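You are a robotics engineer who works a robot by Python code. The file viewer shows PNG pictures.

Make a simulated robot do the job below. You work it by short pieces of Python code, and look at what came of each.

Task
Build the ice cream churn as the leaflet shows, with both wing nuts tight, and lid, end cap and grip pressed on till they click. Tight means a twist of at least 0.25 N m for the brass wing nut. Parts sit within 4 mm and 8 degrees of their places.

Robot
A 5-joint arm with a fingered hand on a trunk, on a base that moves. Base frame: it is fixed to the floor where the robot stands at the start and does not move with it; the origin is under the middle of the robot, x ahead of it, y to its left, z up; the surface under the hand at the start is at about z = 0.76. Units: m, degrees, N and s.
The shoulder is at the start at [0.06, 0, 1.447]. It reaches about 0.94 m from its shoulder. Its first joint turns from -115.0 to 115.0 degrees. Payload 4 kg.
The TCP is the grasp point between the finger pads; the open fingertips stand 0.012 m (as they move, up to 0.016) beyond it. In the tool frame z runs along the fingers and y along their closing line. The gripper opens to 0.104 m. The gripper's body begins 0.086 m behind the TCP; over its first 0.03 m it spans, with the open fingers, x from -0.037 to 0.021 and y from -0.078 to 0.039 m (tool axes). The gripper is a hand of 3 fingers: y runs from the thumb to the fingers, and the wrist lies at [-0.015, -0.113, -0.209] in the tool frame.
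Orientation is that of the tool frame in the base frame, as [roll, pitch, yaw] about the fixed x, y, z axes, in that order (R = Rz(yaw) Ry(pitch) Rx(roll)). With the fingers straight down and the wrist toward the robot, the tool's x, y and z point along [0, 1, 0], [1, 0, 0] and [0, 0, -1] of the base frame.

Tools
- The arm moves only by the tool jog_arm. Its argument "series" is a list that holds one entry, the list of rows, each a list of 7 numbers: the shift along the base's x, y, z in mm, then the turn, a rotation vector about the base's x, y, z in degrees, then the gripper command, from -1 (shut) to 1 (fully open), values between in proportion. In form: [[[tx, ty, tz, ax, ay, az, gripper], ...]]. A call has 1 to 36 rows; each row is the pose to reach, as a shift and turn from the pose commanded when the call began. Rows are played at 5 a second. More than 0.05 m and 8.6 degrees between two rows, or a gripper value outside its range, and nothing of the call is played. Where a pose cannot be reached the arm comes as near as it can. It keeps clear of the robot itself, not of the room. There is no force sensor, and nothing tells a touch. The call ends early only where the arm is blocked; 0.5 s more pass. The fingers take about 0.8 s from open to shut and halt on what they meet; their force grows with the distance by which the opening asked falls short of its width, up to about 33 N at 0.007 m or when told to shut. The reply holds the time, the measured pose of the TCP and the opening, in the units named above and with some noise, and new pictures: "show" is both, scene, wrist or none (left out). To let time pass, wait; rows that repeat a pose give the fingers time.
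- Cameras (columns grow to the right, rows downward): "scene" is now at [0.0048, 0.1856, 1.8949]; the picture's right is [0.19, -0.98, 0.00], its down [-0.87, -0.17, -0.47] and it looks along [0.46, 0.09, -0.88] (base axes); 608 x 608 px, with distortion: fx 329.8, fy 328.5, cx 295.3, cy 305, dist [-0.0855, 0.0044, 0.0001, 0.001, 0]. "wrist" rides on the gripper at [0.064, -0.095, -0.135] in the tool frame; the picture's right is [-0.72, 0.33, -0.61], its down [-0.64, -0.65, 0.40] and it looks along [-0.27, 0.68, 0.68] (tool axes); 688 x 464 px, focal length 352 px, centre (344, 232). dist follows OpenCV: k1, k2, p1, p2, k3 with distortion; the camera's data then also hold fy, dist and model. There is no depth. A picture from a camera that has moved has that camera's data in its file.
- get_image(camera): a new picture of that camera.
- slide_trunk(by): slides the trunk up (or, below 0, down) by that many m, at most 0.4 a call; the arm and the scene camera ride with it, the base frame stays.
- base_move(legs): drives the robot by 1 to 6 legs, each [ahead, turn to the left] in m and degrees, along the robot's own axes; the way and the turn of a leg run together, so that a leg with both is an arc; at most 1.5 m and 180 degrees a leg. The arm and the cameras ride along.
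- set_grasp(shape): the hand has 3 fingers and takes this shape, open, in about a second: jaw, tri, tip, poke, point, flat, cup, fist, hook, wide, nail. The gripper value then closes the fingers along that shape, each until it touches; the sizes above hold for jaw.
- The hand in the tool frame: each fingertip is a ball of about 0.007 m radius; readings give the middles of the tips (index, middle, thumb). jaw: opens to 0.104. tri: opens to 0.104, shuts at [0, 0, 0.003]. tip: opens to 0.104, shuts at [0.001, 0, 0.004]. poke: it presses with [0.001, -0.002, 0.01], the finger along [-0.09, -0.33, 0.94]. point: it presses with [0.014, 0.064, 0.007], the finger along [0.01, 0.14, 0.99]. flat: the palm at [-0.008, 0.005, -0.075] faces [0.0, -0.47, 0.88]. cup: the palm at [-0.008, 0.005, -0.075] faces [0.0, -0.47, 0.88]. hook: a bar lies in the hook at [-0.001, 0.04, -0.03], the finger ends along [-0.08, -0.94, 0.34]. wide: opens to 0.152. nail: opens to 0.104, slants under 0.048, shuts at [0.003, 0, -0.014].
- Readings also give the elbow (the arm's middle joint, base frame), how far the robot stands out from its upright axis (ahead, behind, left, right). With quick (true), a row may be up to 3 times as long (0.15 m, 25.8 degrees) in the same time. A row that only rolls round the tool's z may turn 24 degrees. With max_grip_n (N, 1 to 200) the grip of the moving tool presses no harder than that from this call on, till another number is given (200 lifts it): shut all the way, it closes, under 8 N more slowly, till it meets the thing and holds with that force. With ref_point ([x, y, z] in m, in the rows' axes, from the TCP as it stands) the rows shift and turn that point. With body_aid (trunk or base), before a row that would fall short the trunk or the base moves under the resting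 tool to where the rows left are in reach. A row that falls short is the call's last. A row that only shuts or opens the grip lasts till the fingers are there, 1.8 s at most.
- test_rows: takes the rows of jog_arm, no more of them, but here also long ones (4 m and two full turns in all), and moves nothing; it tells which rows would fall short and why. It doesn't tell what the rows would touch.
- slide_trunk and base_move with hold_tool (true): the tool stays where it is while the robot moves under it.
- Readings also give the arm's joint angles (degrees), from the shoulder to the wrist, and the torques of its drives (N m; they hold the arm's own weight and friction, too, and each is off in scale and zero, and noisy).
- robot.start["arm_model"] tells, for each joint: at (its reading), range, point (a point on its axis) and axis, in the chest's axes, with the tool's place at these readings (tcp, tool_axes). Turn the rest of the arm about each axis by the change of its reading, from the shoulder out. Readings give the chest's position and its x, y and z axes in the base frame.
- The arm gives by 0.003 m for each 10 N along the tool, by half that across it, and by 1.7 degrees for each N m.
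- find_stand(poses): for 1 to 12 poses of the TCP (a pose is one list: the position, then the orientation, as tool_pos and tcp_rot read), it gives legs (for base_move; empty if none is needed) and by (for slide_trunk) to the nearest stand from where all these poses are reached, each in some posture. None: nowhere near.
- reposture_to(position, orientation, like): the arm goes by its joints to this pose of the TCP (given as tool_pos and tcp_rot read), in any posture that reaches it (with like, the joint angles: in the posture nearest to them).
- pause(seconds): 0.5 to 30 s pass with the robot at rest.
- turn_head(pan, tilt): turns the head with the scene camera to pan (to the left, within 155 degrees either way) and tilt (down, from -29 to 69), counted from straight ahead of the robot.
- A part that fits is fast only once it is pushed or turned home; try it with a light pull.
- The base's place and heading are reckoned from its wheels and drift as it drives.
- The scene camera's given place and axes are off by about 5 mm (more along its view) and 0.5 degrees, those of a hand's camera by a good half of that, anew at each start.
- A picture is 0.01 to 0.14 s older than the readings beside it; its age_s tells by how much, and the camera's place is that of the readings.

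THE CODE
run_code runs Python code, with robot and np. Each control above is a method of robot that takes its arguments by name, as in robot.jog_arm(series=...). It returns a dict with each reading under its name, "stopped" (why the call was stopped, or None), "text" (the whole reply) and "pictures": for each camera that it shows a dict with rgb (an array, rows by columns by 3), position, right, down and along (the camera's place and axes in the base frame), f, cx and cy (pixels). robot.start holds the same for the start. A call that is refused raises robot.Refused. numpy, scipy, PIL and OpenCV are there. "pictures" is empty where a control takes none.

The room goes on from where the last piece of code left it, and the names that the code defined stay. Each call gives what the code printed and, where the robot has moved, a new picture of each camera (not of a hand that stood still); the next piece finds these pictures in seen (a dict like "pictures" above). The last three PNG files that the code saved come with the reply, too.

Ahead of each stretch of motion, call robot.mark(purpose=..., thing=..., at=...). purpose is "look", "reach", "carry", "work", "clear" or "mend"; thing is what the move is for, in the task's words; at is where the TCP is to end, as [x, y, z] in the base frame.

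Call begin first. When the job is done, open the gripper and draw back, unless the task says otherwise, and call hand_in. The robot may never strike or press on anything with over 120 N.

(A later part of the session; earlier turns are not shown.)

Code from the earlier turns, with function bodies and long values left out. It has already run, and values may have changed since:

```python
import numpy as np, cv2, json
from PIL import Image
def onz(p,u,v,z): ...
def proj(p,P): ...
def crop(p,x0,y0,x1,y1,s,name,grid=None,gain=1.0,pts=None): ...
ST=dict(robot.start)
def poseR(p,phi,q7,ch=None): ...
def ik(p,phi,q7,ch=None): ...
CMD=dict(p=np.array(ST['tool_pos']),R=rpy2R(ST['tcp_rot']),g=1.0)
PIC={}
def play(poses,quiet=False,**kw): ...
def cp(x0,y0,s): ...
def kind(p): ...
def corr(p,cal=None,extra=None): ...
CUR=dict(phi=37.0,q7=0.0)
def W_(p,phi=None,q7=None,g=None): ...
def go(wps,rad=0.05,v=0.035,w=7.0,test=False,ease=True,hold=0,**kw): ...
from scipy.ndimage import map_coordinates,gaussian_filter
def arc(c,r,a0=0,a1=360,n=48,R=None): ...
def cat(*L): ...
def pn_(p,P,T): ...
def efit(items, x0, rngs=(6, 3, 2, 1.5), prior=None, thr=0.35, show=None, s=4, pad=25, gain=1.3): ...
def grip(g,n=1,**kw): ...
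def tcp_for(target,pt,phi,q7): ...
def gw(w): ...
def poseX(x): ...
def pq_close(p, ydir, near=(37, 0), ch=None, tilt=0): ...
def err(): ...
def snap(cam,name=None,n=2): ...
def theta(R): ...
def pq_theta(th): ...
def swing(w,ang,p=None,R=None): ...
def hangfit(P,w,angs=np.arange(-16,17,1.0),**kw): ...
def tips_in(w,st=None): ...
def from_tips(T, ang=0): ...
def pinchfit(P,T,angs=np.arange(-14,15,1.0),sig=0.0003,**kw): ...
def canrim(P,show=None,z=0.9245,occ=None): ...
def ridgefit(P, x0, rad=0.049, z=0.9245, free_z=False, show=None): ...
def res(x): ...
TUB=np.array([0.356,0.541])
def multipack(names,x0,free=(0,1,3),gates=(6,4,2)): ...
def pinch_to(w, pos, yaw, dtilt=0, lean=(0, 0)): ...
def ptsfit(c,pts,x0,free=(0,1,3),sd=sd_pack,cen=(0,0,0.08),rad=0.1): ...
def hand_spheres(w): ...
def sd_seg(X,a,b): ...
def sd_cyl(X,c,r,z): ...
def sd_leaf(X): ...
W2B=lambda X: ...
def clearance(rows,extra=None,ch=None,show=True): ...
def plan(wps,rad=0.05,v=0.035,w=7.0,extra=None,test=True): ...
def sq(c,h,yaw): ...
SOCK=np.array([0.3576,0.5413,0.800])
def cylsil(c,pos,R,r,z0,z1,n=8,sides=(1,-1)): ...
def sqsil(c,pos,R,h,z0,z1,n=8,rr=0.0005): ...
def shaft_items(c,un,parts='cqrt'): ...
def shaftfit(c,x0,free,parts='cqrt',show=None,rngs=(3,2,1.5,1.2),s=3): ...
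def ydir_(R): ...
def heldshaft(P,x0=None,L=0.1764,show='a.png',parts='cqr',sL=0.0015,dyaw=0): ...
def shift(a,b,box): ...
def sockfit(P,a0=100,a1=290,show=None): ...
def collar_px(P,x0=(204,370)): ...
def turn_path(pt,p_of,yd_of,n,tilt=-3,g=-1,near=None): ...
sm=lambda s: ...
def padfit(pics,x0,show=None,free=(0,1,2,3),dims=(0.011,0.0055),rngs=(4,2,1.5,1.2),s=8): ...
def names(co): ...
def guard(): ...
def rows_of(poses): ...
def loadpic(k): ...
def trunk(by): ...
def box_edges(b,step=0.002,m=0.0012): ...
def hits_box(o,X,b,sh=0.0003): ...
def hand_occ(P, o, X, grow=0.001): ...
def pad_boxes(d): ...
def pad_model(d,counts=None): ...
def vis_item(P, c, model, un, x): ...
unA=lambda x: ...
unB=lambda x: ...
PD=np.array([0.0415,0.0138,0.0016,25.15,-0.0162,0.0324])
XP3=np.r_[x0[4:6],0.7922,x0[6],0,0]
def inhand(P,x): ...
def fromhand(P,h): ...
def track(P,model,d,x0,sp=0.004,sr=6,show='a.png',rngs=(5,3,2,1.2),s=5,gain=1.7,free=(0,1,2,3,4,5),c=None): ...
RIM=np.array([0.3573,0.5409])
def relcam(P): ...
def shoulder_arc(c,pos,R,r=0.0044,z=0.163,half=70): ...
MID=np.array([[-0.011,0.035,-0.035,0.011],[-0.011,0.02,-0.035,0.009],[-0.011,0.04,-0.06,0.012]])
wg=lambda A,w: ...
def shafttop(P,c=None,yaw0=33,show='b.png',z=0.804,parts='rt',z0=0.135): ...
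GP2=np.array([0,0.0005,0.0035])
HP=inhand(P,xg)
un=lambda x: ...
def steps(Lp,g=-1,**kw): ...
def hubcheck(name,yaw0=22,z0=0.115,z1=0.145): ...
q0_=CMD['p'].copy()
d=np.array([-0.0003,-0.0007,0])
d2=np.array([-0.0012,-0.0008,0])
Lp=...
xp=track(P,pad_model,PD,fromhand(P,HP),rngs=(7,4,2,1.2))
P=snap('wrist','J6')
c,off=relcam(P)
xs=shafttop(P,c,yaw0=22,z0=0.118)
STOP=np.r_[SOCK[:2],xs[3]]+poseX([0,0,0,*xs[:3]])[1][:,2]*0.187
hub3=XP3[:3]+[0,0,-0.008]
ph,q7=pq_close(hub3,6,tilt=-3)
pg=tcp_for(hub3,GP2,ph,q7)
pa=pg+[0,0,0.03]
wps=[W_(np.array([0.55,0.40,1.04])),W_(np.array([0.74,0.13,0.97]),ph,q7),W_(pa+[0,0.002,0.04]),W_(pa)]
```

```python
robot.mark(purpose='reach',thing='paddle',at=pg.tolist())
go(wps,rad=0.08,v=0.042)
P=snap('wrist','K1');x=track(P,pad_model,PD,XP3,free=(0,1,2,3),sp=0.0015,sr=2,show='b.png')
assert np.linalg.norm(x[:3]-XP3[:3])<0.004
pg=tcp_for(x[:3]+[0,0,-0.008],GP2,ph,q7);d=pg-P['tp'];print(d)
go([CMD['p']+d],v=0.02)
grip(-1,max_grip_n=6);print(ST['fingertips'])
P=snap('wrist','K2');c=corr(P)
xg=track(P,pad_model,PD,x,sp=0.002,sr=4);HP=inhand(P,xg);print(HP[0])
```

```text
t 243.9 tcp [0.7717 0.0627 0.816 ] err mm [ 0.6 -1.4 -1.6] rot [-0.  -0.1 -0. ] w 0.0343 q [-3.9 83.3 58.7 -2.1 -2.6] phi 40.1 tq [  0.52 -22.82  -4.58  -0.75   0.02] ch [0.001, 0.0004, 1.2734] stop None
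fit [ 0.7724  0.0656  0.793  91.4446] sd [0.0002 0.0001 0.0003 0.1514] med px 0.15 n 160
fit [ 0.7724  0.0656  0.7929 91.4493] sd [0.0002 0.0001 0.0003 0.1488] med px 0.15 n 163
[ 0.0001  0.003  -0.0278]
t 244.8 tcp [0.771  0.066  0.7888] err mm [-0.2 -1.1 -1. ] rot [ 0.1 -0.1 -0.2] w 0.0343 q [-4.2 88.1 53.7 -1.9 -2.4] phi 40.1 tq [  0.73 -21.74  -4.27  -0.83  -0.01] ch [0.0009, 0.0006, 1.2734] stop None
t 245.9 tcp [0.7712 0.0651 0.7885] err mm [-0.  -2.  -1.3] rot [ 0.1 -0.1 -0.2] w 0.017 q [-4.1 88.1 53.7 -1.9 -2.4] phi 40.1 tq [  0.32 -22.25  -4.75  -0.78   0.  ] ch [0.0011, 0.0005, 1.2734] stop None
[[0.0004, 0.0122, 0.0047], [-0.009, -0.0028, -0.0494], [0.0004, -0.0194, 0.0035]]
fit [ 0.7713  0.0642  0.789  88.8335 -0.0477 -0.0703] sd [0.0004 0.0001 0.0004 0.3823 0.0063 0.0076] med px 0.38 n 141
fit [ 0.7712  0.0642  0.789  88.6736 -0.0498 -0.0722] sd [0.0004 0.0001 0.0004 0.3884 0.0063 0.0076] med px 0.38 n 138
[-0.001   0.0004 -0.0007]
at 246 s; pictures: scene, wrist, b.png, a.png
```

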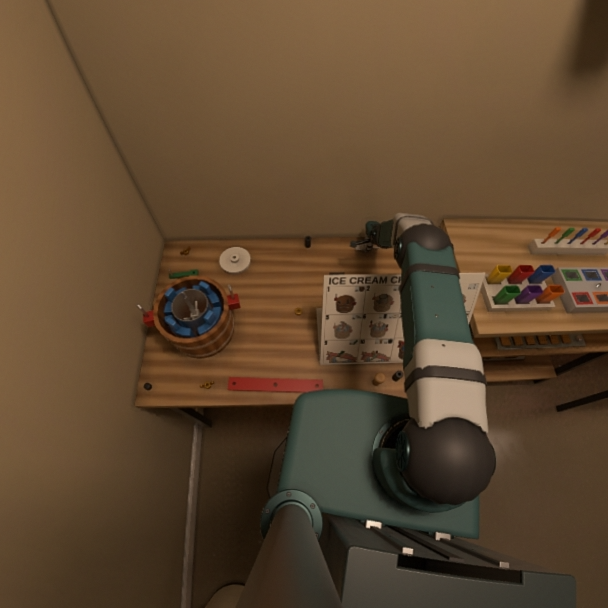

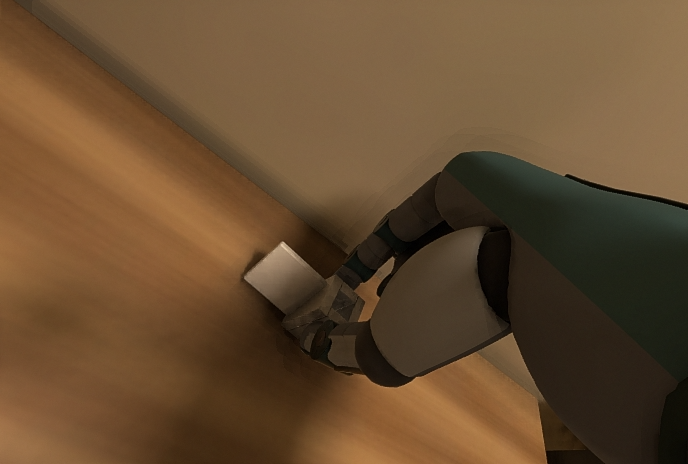

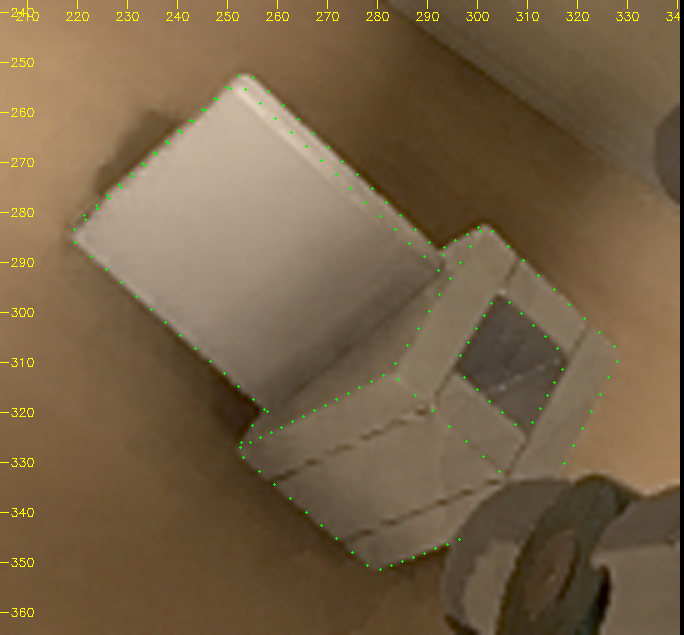

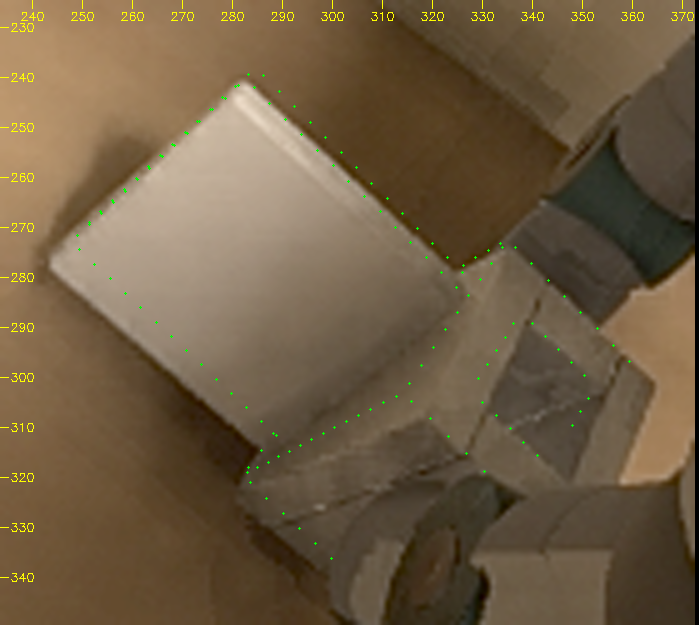

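```python
def coarse(P,model,d,x0,rng=(0.006,0.006,0.006),step=0.001,c=None):
    c=c or corr(P);im=gaussian_filter(np.sqrt(P['rgb'].astype(float)),(0.8,0.8,0));gy,gx=np.gradient(im,axis=(0,1))
    it=vis_item(P,c,model,lambda x:(*poseX(x),d),np.array(x0,float));X,T=it[1](np.array(x0,float));uv,n=pn_(c,X,T)
    J=[(proj(c,X+e*0.001)-uv)/0.001 for e in np.eye(3)];best=(-1,None);h,w=im.shape[:2]
    for a in np.arange(-rng[0],rng[0]+1e-9,step):
        for b in np.arange(-rng[1],rng[1]+1e-9,step):
            for e in np.arange(-rng[2],rng[2]+1e-9,step):
                u=np.round(uv+a*J[0]+b*J[1]+e*J[2]).astype(int);u[:,0]=u[:,0].clip(0,w-1);u[:,1]=u[:,1].clip(0,h-1)
                g=np.linalg.norm(gx[u[:,1],u[:,0]]*n[:,:1]+gy[u[:,1],u[:,0]]*n[:,1:],axis=1);s=np.sqrt(g).sum()*(1-0.01*np.linalg.norm([a,b,e])/0.006)
                if s>best[0]: best=(s,(a,b,e))
    x=np.array(x0,float);x[:3]+=best[1];return x
x1=coarse(P,pad_model,PD,x,rng=(0.007,0.003,0.001));print(x1)
xg=track(P,pad_model,PD,x1,sp=0.002,sr=4,rngs=(3,2,1.2));HP=inhand(P,xg);print(HP[0])
assert abs(xg[2]-0.7925)<0.002 and np.abs(xg[4:]).max()<0.06
bot=HP[0]+HP[1]@[0,0,-0.0324]
p1=tcp_for(STOP+[0,0,0.014],bot,ph,q7);print(p1)
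wps=[CMD['p']+[-0.006,0.004,0.10],np.array([0.72,0.16,0.99]),np.array([0.58,0.38,1.05]),np.r_[p1[:2]+[0.04,-0.025],p1[2]+0.016],p1]
ex=np.array([[*(HP[0]+HP[1]@[a,0,-0.016]),0.018] for a in(-0.03,0,0.03)])
rows=plan(wps,rad=0.06,v=0.042,extra=ex)
robot.mark(purpose='carry',thing='paddle',at=[0.3576,0.5413,0.93])
go(wps,rad=0.06,v=0.042)
P=snap('wrist','K3');c=corr(P);print(ST['fingertips'])
xp=track(P,pad_model,PD,fromhand(P,HP),show='b.png');rf=ridgefit(P,TUB);HP=inhand(P,xp)
crop(P,240,280,350,400,8,'c.png',grid=10,gain=1.7,pts=proj(c,arc(STOP-[0,0,0.024]+np.r_[rf[:2]-RIM,0],0.0044,n=16)[0]));
```

```text
[ 0.7674  0.0646  0.7929 91.4493  0.      0.    ]
fit [ 0.7678  0.0644  0.7931 93.8283  0.0116 -0.0304] sd [0.0003 0.0001 0.0003 0.287  0.0055 0.0052] med px 0.19 n 138
fit [ 0.7678  0.0644  0.7931 93.7915  0.0109 -0.0298] sd [0.0003 0.0001 0.0003 0.2887 0.0055 0.0052] med px 0.19 n 137
[-0.0005 -0.0027 -0.005 ]
[0.3602 0.5442 1.0333]
{'back wall': (32, 0, 7), 'table': (17, 0, 27), 'leaflet': (39, 0, 31), 'shaft': (8, 19, 28)}
20 rows; every row is in reach
t 250.4 tcp [0.3591 0.5443 1.0286] err mm [-1.   0.1 -4.6] rot [ 0.2 -0.1 -0.1] w 0.0145 q [-59.9  42.7 101.5  -4.5  -2.4] phi 40.3 tq [ -0.09 -18.59  -4.02  -0.86   0.04] ch [0.0009, 0.0008, 1.2734] stop None
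[[-0.0001, 0.0145, 0.004], [-0.0092, -0.0018, -0.0584], [-0.0004, -0.0183, 0.0025]]
fit [  0.3572   0.5418   1.034  148.7184   0.0222  -0.0214] sd [0.0003 0.0002 0.0004 0.3748 0.0054 0.0073] med px 0.24 n 139
fit [  0.3572   0.5418   1.034  148.6804   0.0212  -0.0202] sd [0.0003 0.0002 0.0004 0.3771 0.0053 0.0073] med px 0.24 n 140
can rim [0.357  0.5416 0.9245] n 100 med 0.22
at 250 s; pictures: scene, wrist, a.png, b.png, c.png
```

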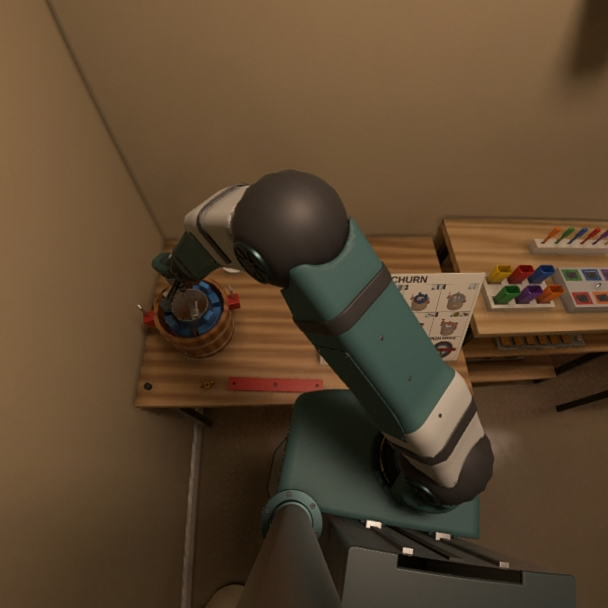

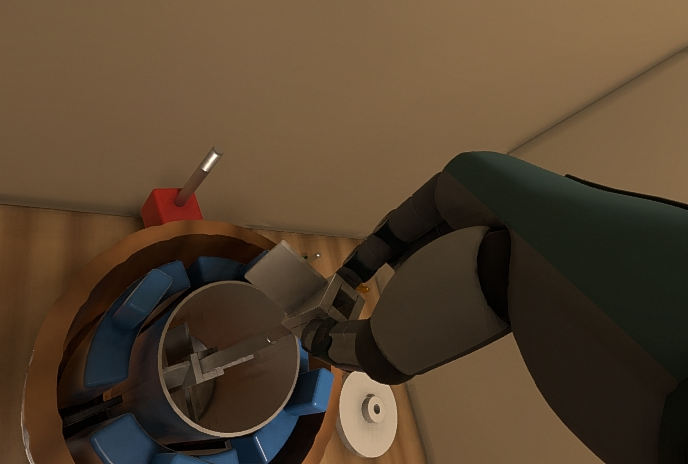

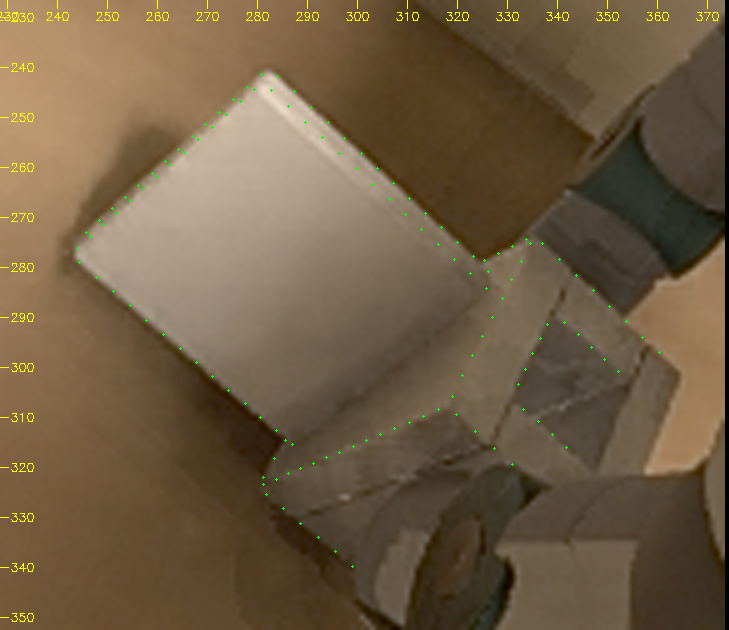

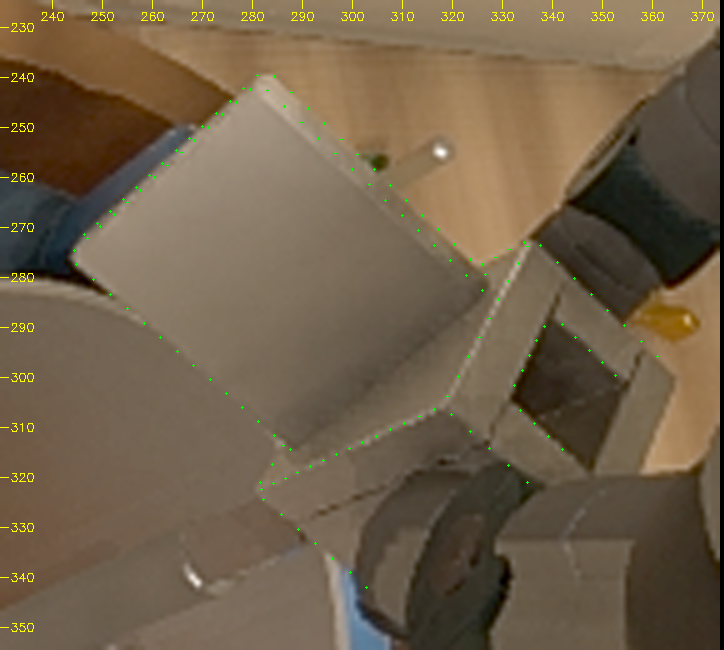

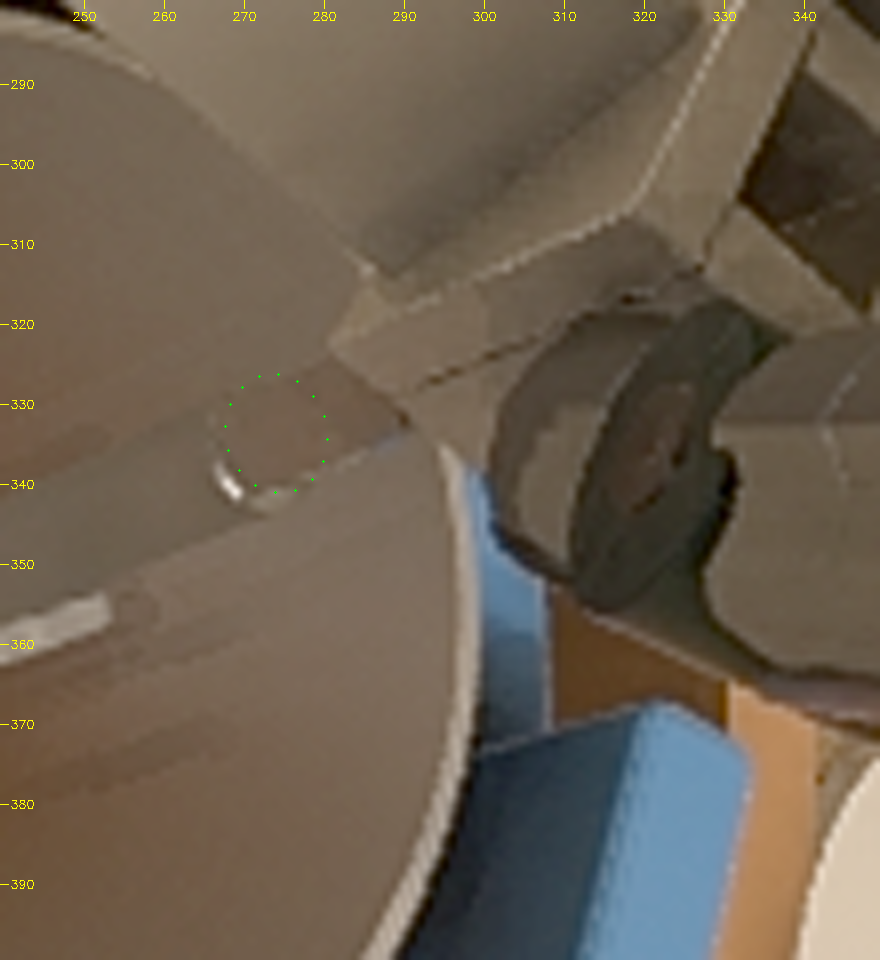

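```python
q0_=CMD['p'].copy();d=np.array([-0.0002,-0.0002,0])
steps([q0_+d+[0,0,-z] for z in(0.004,0.011,0.019,0.026,0.032)])
P,xp,dd=hubcheck('K4',z0=0.112,z1=0.14)
```

```text
t 251.7 tcp [0.3595 0.5432 0.9984] err mm [-0.5 -0.9 -2.9] rot [ 0.3 -0.1 -0.1] w 0.0145 q [-59.9  46.6 100.8  -7.7  -2.4] phi 40.3 tq [  0.42 -18.88  -3.95  -0.83   0.03] ch [0.0011, 0.0009, 1.2734] stop None
fit [  0.3583   0.5411   1.0028 149.3594   0.0161  -0.019 ] sd [0.0003 0.0002 0.0004 0.3291 0.0051 0.0061] med px 0.22 n 140
fit [  0.3582   0.5411   1.0029 149.4078   0.017   -0.0195] sd [0.0003 0.0002 0.0004 0.3272 0.0051 0.0061] med px 0.21 n 140
can rim [0.3573 0.5409 0.9245] n 83 med 0.23
fit [-0.0028  0.0058] sd [0.0016 0.0028] med px 0.20 n 22
hub bottom [0.3589 0.5417 0.9705] shaft there [0.3586 0.5417 0.9705] diff mm [-0.3  0.  -0. ] slip [-0.2  0.4  0.5]
at 252 s; pictures: scene, wrist, a.png
```

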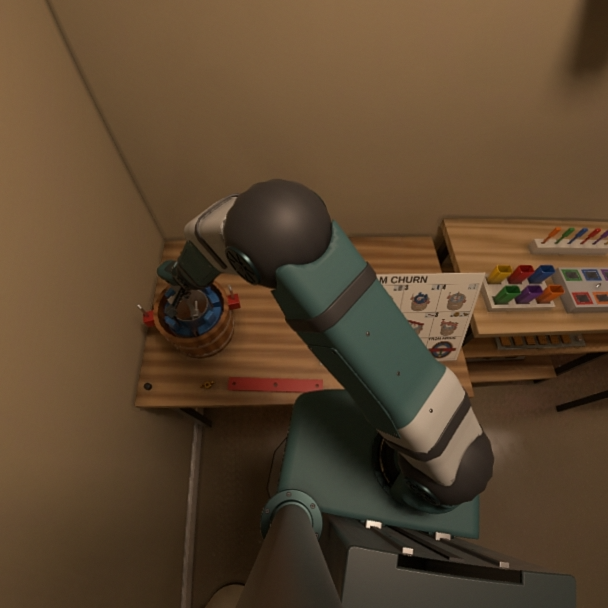

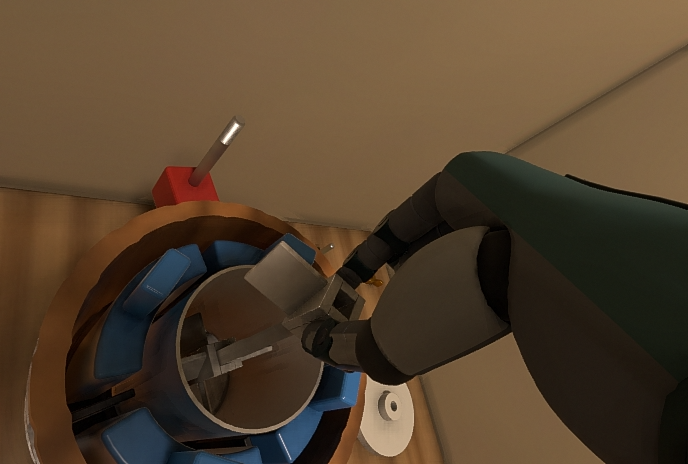

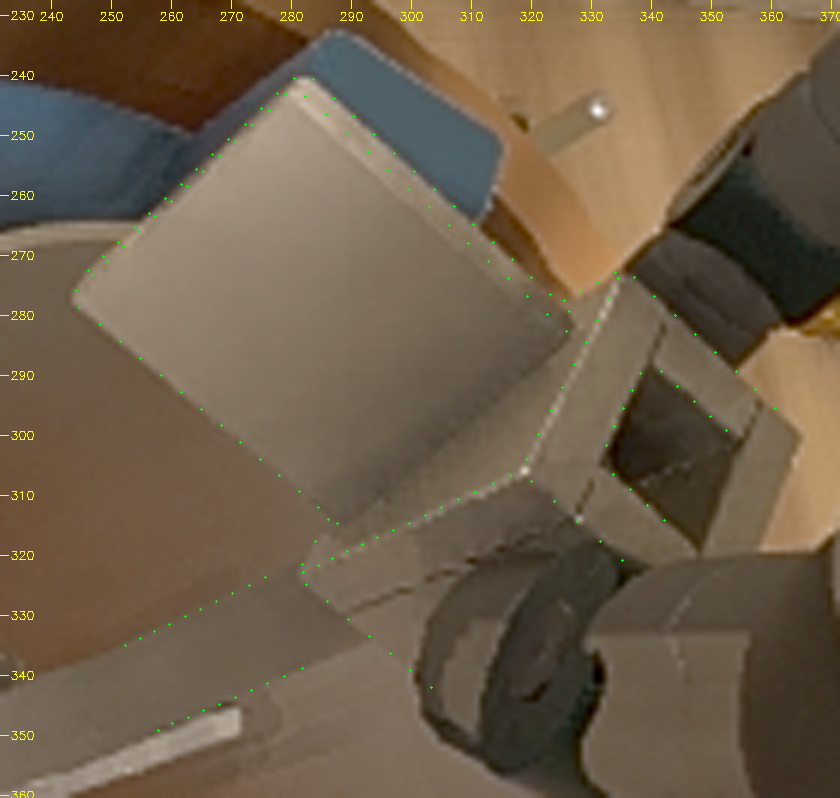

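```python
HP=inhand(P,xp);pp,Rp=poseX(xp);MT=P['tR'].T@((pp-Rp[:,2]*0.008)-P['tp']);print(MT)
q0_=CMD['p'].copy();A=[(p,poseR(p,ph,q7)[0],-1) for p in[q0_+[-0.0002,0,-z] for z in(0.003,0.007,0.012,0.019)]]
m0=A[-1][0]+A[-1][1]@MT;y0=ydir_(CMD['R']);e=err();m1=np.r_[SOCK[:2]+[0.0002,0.0005],0.916+0.0244+0.0025];print(m0,m1,y0)
B,nrB=turn_path(MT,lambda s:m0+(m1-m0)*s**0.8,lambda s:y0+(19-y0)*sm(s),13,tilt=lambda s:-3+7*sm(s)**2)
clearance(wg(A+B,0.02),MID[1:])
play(A+B,max_grip_n=5);CUR['phi'],CUR['q7']=nrB
P=snap('wrist','K5');c=corr(P);print(ST['fingertips'])
pos=P['tp']+P['tR']@MT
x1=coarse(P,pad_model,PD,np.r_[pos+[0,0,0.008],113,0.02,0.03],rng=(0.004,0.004,0.003))
xp=track(P,pad_model,PD,x1,sp=0.003,sr=5,s=6,rngs=(5,3,2,1.2));print(pos)
xs=shafttop(P,c,yaw0=21,z0=0.15)
```

```text
[-0.     -0.0024  0.0025]
[0.3588 0.542  0.9796] [0.3578 0.5418 0.9429] 61.91296601600098
{'stud R': (34, 16, 16), 'shaft': (-2, 2, 8), 'can': (25, 16, 0), 'tabs': (27, 16, 2)}
t 255.6 tcp [0.3607 0.5401 0.9412] err mm [ 0.1 -1.3 -3.6] rot [-0.1 -0.   0. ] w 0.0157 q [-57.5  55.4 104.6 -25.   51.1] phi 45.0 tq [  0.52 -18.22  -2.41  -0.72   0.02] ch [0.0009, 0.0006, 1.2734] stop None
[[-0.0001, 0.0145, 0.004], [-0.0085, -0.0033, -0.0572], [-0.0004, -0.0197, 0.0035]]
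fit [  0.3575   0.5408   0.948  109.9173   0.0309   0.0332] sd [0.0002 0.0001 0.0004 0.205  0.0045 0.0055] med px 0.15 n 125
fit [  0.3576   0.5408   0.9477 109.9383   0.0332   0.0367] sd [0.0002 0.0001 0.0004 0.21   0.0047 0.0054] med px 0.15 n 125
[0.3574 0.5407 0.9394]
fit [21.1126 -0.0007 -0.006   0.8076] sd [1.8498 0.0035 0.0054 0.0016] med px 0.11 n 38
at 256 s; pictures: scene, wrist, a.png, b.png
```

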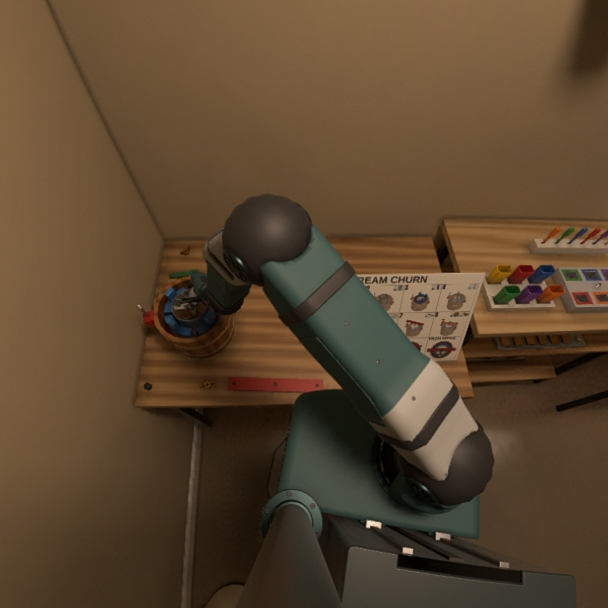

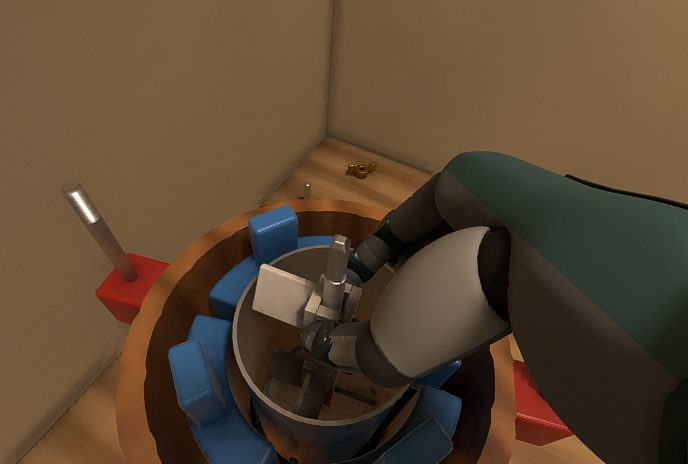

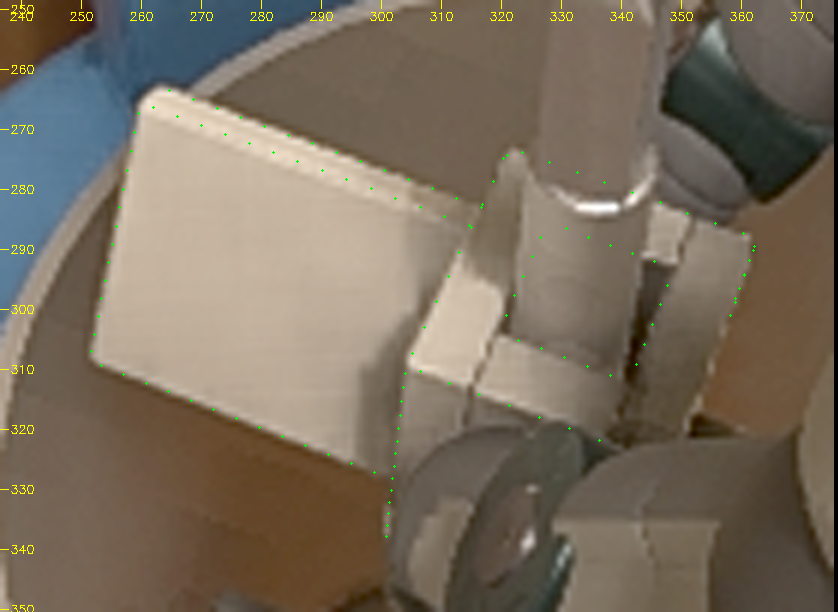

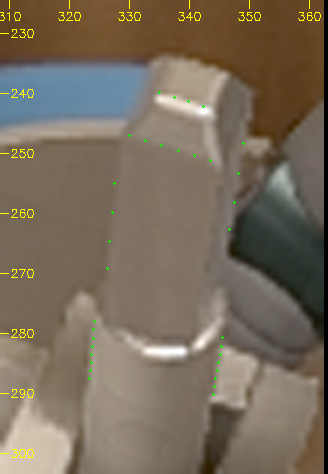

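```python
q0_=CMD['p'].copy();Lp=[q0_+[0.0003,0.0005,-z] for z in(0.004,0.009,0.0125)]
clearance([(p,poseR(p,*nrB)[0],gw(0.036)) for p in Lp],MID[1:])
steps(Lp)
robot.mark(purpose='clear',thing='paddle',at=[0.3654,0.524,1.024])
grip(gw(0.036))
go([W_(CMD['p']+[0.002,-0.005,0.05],43,42),W_(np.array([0.3654,0.524,1.024]),39,10)],v=0.03,rad=0.03)
P=snap('wrist','K6');c,off=relcam(P)
x=track(P,pad_model,PD,np.r_[SOCK[:2],0.902,111,0,0],c=c,free=(0,1,2,3),sp=0.001,show='a.png',gain=2)
xs=shafttop(P,c,yaw0=21,z0=0.13);STOP=np.r_[SOCK[:2],xs[3]]+poseX([0,0,0,*xs[:3]])[1][:,2]*0.187;print('top',STOP)
crop(PIC['I2'],160,145,260,255,9,'c.png',grid=10,gain=2.2);
```

```text
{'tub': (56, 2, 2), 'stud R': (26, 2, 16), 'shaft': (7, 0, 8), 'can': (11, 2, 1), 'tabs': (14, 2, 2)}
t 256.6 tcp [0.3596 0.541  0.9285] err mm [-1.4 -0.9 -3.9] rot [-0.2  0.   0.1] w 0.0157 q [-57.6  57.3 103.6 -25.8  51.1] phi 44.9 tq [  0.38 -18.68  -2.09  -0.76  -0.03] ch [0.001, 0.0007, 1.2734] stop None
t 257.7 tcp [0.3596 0.5413 0.9291] err mm [-1.3 -0.6 -3.2] rot [-0.1  0.   0. ] w 0.037 q [-57.6  57.2 103.6 -25.8  51.2] phi 45.0 tq [  0.28 -18.72  -2.78  -0.83  -0.02] ch [0.0009, 0.0007, 1.2734] stop None
t 259.9 tcp [0.3661 0.5236 1.0216] err mm [ 0.7 -0.4 -2.4] rot [ 0.1 -0.2 -0. ] w 0.0373 q [-57.7  42.1 104.5  -5.8   9.9] phi 39.2 tq [ -0.23 -17.99  -4.25  -0.68   0.01] ch [0.0009, 0.0007, 1.2734] stop None
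can rim [0.3577 0.541  0.9245] n 108 med 0.05
fit [  0.3578   0.5423   0.9041 110.2159] sd [0.0003 0.0002 0.0007 0.1115] med px 0.26 n 224
fit [  0.3577   0.5423   0.9042 110.2358] sd [0.0003 0.0002 0.0007 0.1121] med px 0.26 n 223
fit [19.0993 -0.0045  0.0045  0.8043] sd [2.4358 0.0022 0.0034 0.0011] med px 0.17 n 38
top [0.3584 0.5421 0.9913]
at 260 s; pictures: scene, wrist, a.png, b.png, c.png
```

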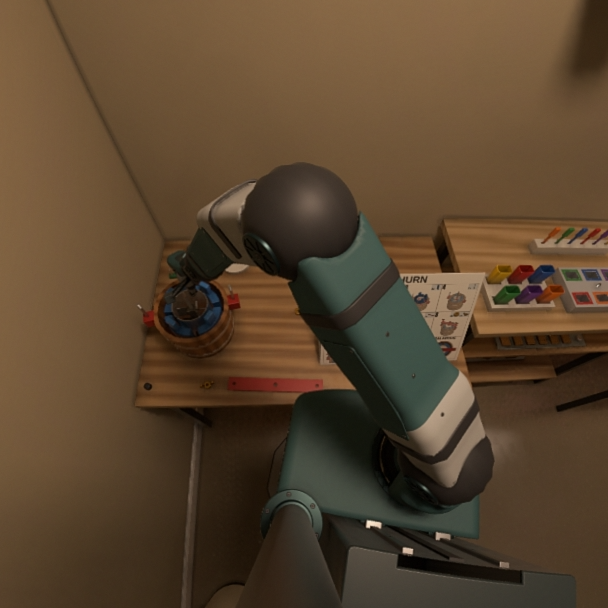

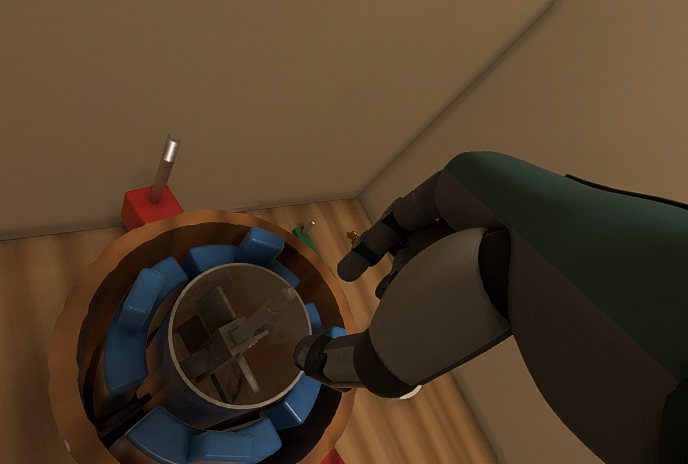

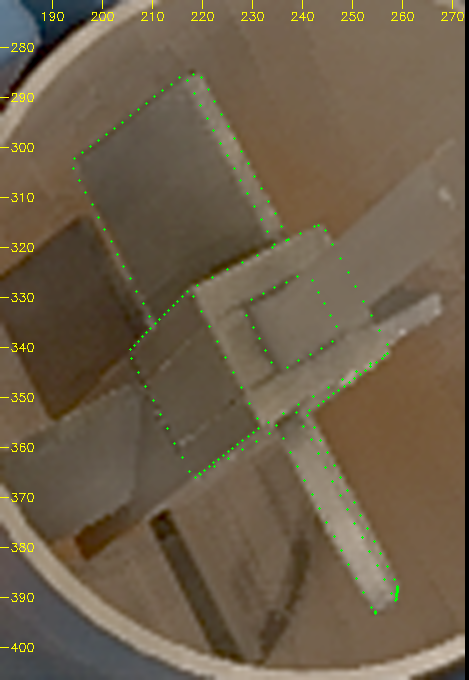

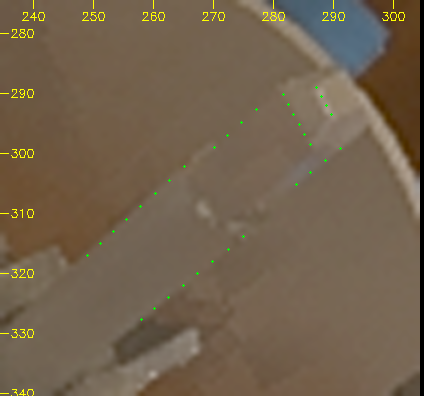

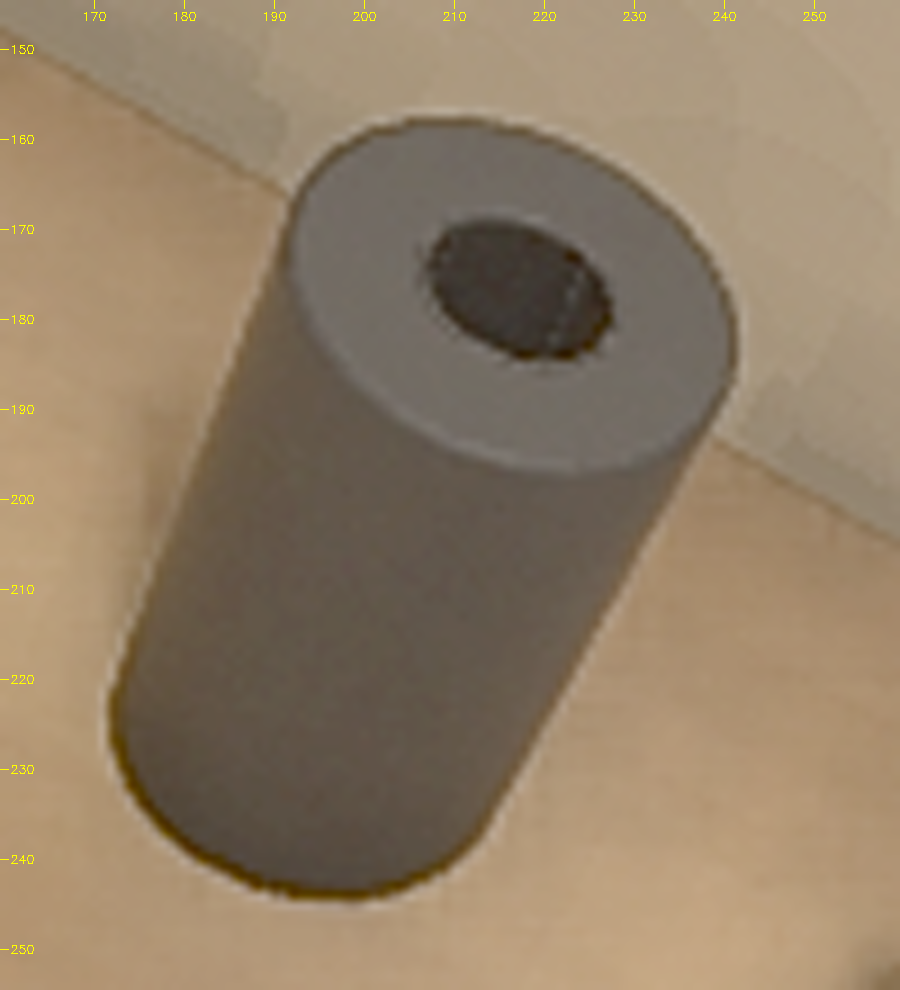

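```python
def hits_cyl(o,X,r,z0,z1,sh=0.0003):
    d=X-o;r=r-sh;z0=z0+sh;z1=z1-sh;a=(d[:,:2]**2).sum(1);b=d[:,:2]@o[:2];cc=o[:2]@o[:2]-r*r;D=b*b-a*cc;s=np.sqrt(np.maximum(D,0))
    t1=(-b-s)/a;t2=(-b+s)/a;u1=(z0-o[2])/d[:,2];u2=(z1-o[2])/d[:,2];tn=np.maximum(t1,np.minimum(u1,u2));tf=np.minimum(t2,np.maximum(u1,u2))
    return (D>0)&(tn<tf)&(tn<1)&(tf>0)
def rev_item(P,c,prof,un,x,step=0.0015,skip=None):
    # prof(d)->(cylinders [(r,z0,z1)], extra circles [(r,z)])
    pos,R,d=un(x);cy,ho=prof(d);ns=[max(12,min(120,int(6.3*r/step))) for r,_,_ in cy];nl=[int(abs(z1-z0)/step)-2 for _,z0,z1 in cy];nh=[max(12,min(120,int(6.3*r/step))) for r,_ in ho]
    def pts(x):
        pos,R,d=un(x);cy,ho=prof(d);L=[]
        for (r,z0,z1),n,k in zip(cy,ns,nl):
            L+=[arc(pos+R[:,2]*z0,r,n=n,R=R),arc(pos+R[:,2]*z1,r,n=n,R=R)]
            if k>1: L.append(cylsil(c,pos,R,r,z0+0.0015,z1-0.0015,k))
        return cat(*L,*[arc(pos+R[:,2]*z,r,n=n,R=R) for (r,z),n in zip(ho,nh)])
    X=pts(x)[0];q=(X-pos)@R;o=R.T@(c['position']-pos);ok=~np.any([hits_cyl(o,q,*k) for k in cy],0)&~hand_occ(P,c['position'],X)
    if skip is not None: ok&=~skip(q,X,c)
    return (c,lambda x:tuple(a[ok] for a in pts(x)))
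sp_prof=lambda d:([(d[0],-d[1],0)],[(d[2],0)])
un=lambda x:(x[:3],np.eye(3),x[3:]);x=np.array([0.735,0.28,0.802,0.011,0.042,0.0045])
f=cp(160,145,9);c=corr(PIC['I2']);print(onz(c,*f(520,290),0.802),onz(c,*f(312,760),0.76))
x[:2]=onz(c,*f(520,290),0.802)[:2]
for k in range(2): x=efit([rev_item({},corr(PIC[n]),sp_prof,un,x) for n in('I1','I2','H2','F1')],x,rngs=(6,3,2) if k==0 else(1.5,1.2),show='a.png',s=5,pad=8,gain=2,prior=lambda x:[(x[2]-x[4]-0.7598)/0.0005])
XSF=x[:3].copy();SPD=x[3:].copy()
un=lambda x:(np.r_[x[:2],XSF[2]],np.eye(3),SPD);x=np.array([0.314,-0.063]);c=corr(PIC['G1']);x=onz(c,147,74,XSF[2])[:2];print(x)
for k in range(2): x=efit([rev_item({},corr(PIC[n]),sp_prof,un,x) for n in('G1','L2')][:1],x,rngs=(4,3,2) if k==0 else(1.5,1.2),show='b.png',s=8,pad=8,gain=2)
XSN=np.r_[x,XSF[2]]
ims=[]
for n in('I5','I6','J4','K5'):
    c=corr(PIC[n]);uv=proj(c,[0.306,0.650,0.975])[0].astype(int);ims.append(crop(c,max(uv[0]-30,0),uv[1]-30,max(uv[0]-30,0)+60,uv[1]+30,6,None,grid=10,gain=1.3,pts=proj(c,[[0.306,0.650,0.982]])))
Image.fromarray(np.hstack(ims)).save('c.png')
```

```text
[0.7452 0.2763 0.802 ] [0.7442 0.2755 0.76  ]
fit [0.7444 0.276  0.8032 0.0108 0.0414 0.0044] sd [0.0001 0.     0.0001 0.     0.0002 0.0001] med px 0.26 n 567
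fit [0.7444 0.276  0.8032 0.0108 0.0414 0.0044] sd [0.0001 0.     0.0001 0.     0.0002 0.0001] med px 0.22 n 553
[ 0.3167 -0.0681]
fit [ 0.317  -0.0652] sd [0.0001 0.0001] med px 0.08 n 138
fit [ 0.317  -0.0653] sd [0.0001 0.0001] med px 0.08 n 138
at 260 s; pictures: a.png, b.png, c.png
```

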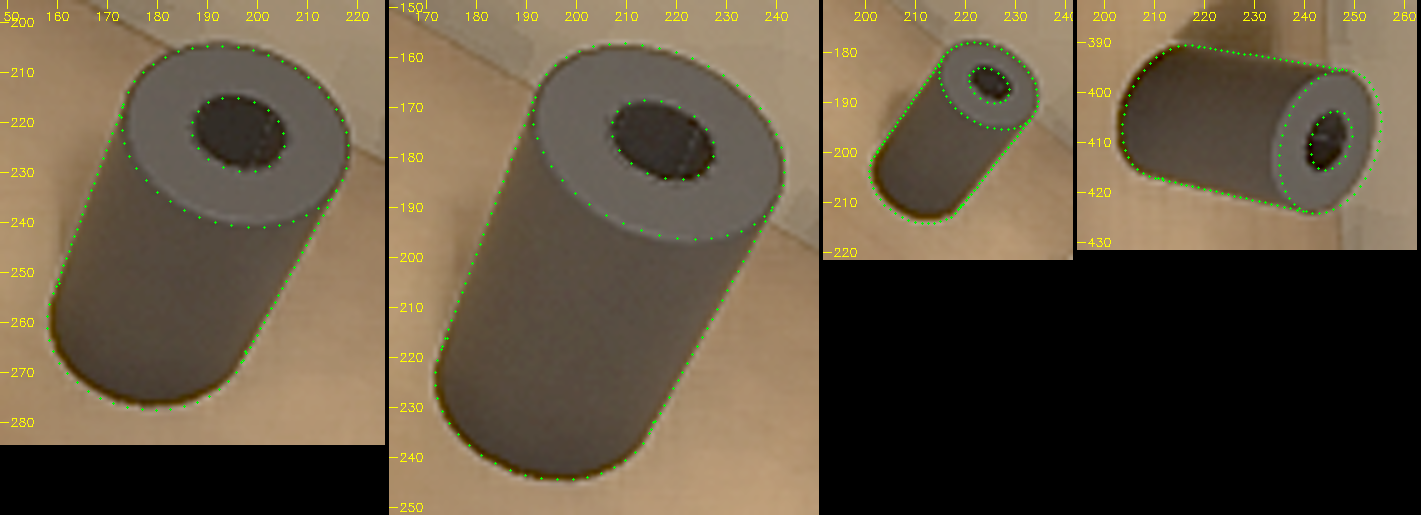

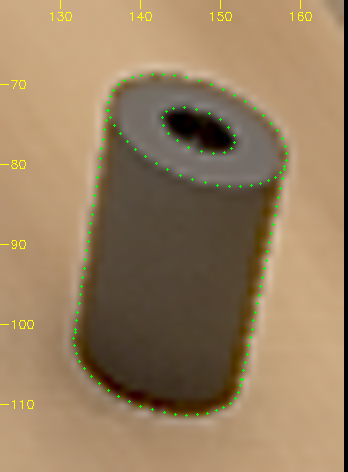

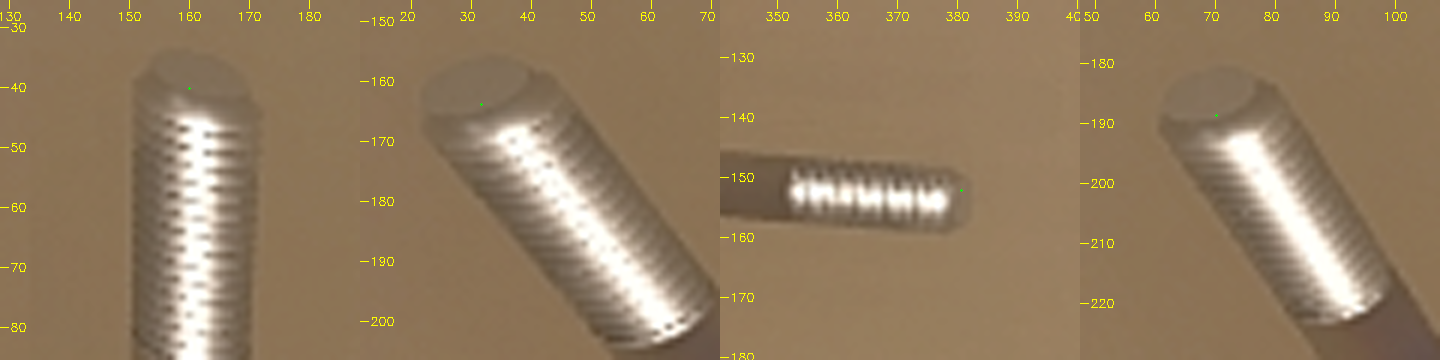

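```python
def stud_items(c,un,top=True,z0=-0.06,z1=-0.003):
    L=[(c,lambda x:cylsil(c,un(x),np.eye(3),0.004,z0,z1,20))]
    if top: L.append((c,lambda x:arc(un(x),0.003,n=14)))
    return L
it=sum([stud_items(corr(PIC[n]),lambda x:x) for n in('I5','I6','J3','J4','K5','K4','H10','H11','I4')],[])
STL=efit(it,[0.3065,0.6505,0.983],rngs=(3,2,1.2),thr=0.15)
for n in('I5','I6','J3','J4','K5','K4','H10','H11','I4'):
    c=corr(PIC[n]);print(n,end=' ');efit(stud_items(c,lambda x:np.r_[x,STL[2]]),STL[:2],rngs=(2,1.2),thr=0.15)
STR=np.r_[2*RIM-STL[:2],STL[2]];print('sym',STR,np.r_[2*np.array(TUB)-STL[:2]])
ims=[]
for n in PIC:
    if kind(PIC[n])=='wrist':
        c=corr(PIC[n]);uv=proj(c,[STR,STR-[0,0,0.04]]);z=(STR-c['position'])@c['along']
        if z>0.05 and (uv>8).all() and (uv[:,0]<680).all() and (uv[:,1]<456).all(): print(n,uv[0].round(),round(z,2),end='; ')
sp=XSF+[0,0,-0.009];ph,q7=pq_close(sp,13,tilt=-3);pg=tcp_for(sp,GP2,ph,q7);pa=pg+[0,0,0.032];print(ph,q7,ik(pg,ph,q7))
wps=[W_(np.array([0.55,0.42,1.03]),None,None,gw(0.034)),W_(np.array([0.725,0.29,0.94]),ph,q7),W_(pa)]
rows=plan(wps+[pg],rad=0.08,v=0.042)
```

```text
fit [0.3067 0.6514 0.9819] sd [0.     0.0002 0.0002] med px 0.39 n 486
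I5 fit [0.3072 0.6522] sd [0.0001 0.0002] med px 0.13 n 54
I6 fit [0.3067 0.6523] sd [0.     0.0001] med px 0.10 n 54
J3 fit [0.3066 0.6487] sd [0.0001 0.0004] med px 0.13 n 54
J4 fit [0.3074 0.6505] sd [0.0001 0.0004] med px 0.11 n 54
K5 fit [0.3068 0.6526] sd [0.     0.0001] med px 0.08 n 54
K4 fit [0.3065 0.6514] sd [0.0001 0.0002] med px 0.07 n 54
H10 fit [0.3063 0.6503] sd [0.0001 0.0002] med px 0.09 n 54
H11 fit [0.3067 0.6518] sd [0.0001 0.0002] med px 0.08 n 54
I4 fit [0.3063 0.6516] sd [0.0001 0.0002] med px 0.08 n 54
sym [0.4079 0.4304 0.9819] [0.4053 0.4306]
W0 [300.  16.] 0.34; F3 [290. 423.] 0.27; F4 [459. 416.] 0.17; F5 [402. 419.] 0.2; F6 [505. 425.] 0.17; F7 [411. 426.] 0.2; G6 [196. 140.] 0.08; H11 [582. 400.] 0.16; H11b [587. 399.] 0.16; K5 [654. 339.] 0.13; 40.37944325910405 9.192054539485436 [-20.3137  90.7077  46.3039   2.609    9.1921]
{'back wall': (4, 14, 3), 'table': (25, 15, 8), 'leaflet': (30, 15, 29), 'stud R': (46, 2, 8), 'shaft': (36, 0, 0)}
16 rows; every row is in reach
at 260 s; pictures: scene, wrist
```

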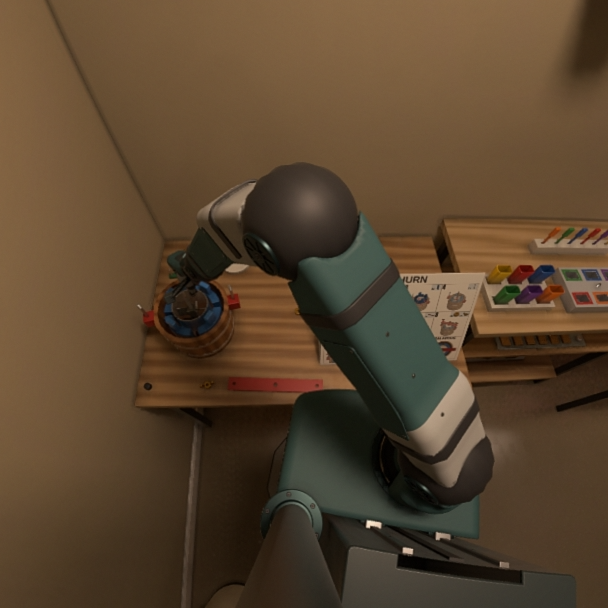

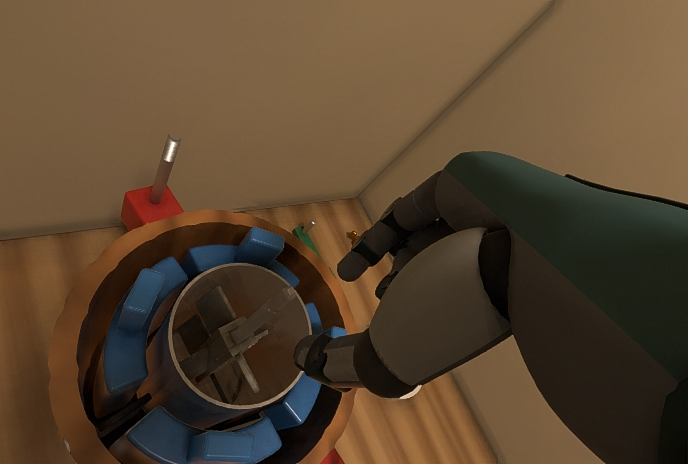

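```python
ph,q7=pq_close(sp,12,tilt=-7);pg=tcp_for(sp,GP2,ph,q7);pa=pg+[-0.003,0,0.032];print(ph,q7,ik(pg,ph,q7))
wps=[W_(np.array([0.55,0.42,1.03]),None,None,gw(0.034)),W_(np.array([0.715,0.29,0.94]),ph,q7),W_(pa)]
rows=plan(wps+[pg],rad=0.08,v=0.042)
robot.mark(purpose='reach',thing='spacer',at=pg.tolist())
go(wps,rad=0.08,v=0.042)
def revtrack(P,prof,d,x0,free=(0,1,2,4,5),sp=0.003,sr=4,show='a.png',rngs=(5,3,2,1.2),s=6,gain=2,c=None,skip=None,thr=0.25):
    c=c or corr(P);x0=np.r_[x0,0,0,0][:6].astype(float);free=list(free);sd=np.array([sp,sp,sp,1,np.radians(sr),np.radians(sr)])[free]
    def full(y): x=x0.copy();x[free]=y;return x
    un=lambda y:(*poseX(full(y)),d);y=x0[free]
    for k in range(2): y=efit([rev_item(P,c,prof,un,y,skip=skip)],y,rngs=rngs if k==0 else (1.5,1.2),prior=lambda y:(y-x0[free])/sd*0.5,show=show if k else None,s=s,pad=14,gain=gain,thr=thr)
    return full(y)
P=snap('wrist','M1');x=revtrack(P,sp_prof,SPD,XSF,free=(0,1,2),sp=0.0015)
```

```text
44.521756017680026 10.32235439266763 [-20.2617  89.6002  51.0629  -5.1849  10.3224]
{'back wall': (8, 14, 3), 'table': (24, 14, 8), 'leaflet': (23, 14, 29), 'stud R': (47, 2, 8), 'shaft': (37, 0, 0)}
15 rows; every row is in reach
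t 263.4 tcp [0.7389 0.2744 0.8261] err mm [-1.7 -0.9 -3.5] rot [-0.  -0.2  0. ] w 0.0332 q [-20.3  83.8  58.3  -6.8  10.2] phi 44.7 tq [  0.31 -23.    -4.39  -0.9   -0.02] ch [0.001, 0.0006, 1.2734] stop None
fit [0.7437 0.2772 0.8032] sd [0.0003 0.0001 0.0004] med px 0.20 n 117
fit [0.7437 0.2772 0.8032] sd [0.0003 0.0001 0.0004] med px 0.21 n 119
at 263 s; pictures: scene, wrist, a.png
```

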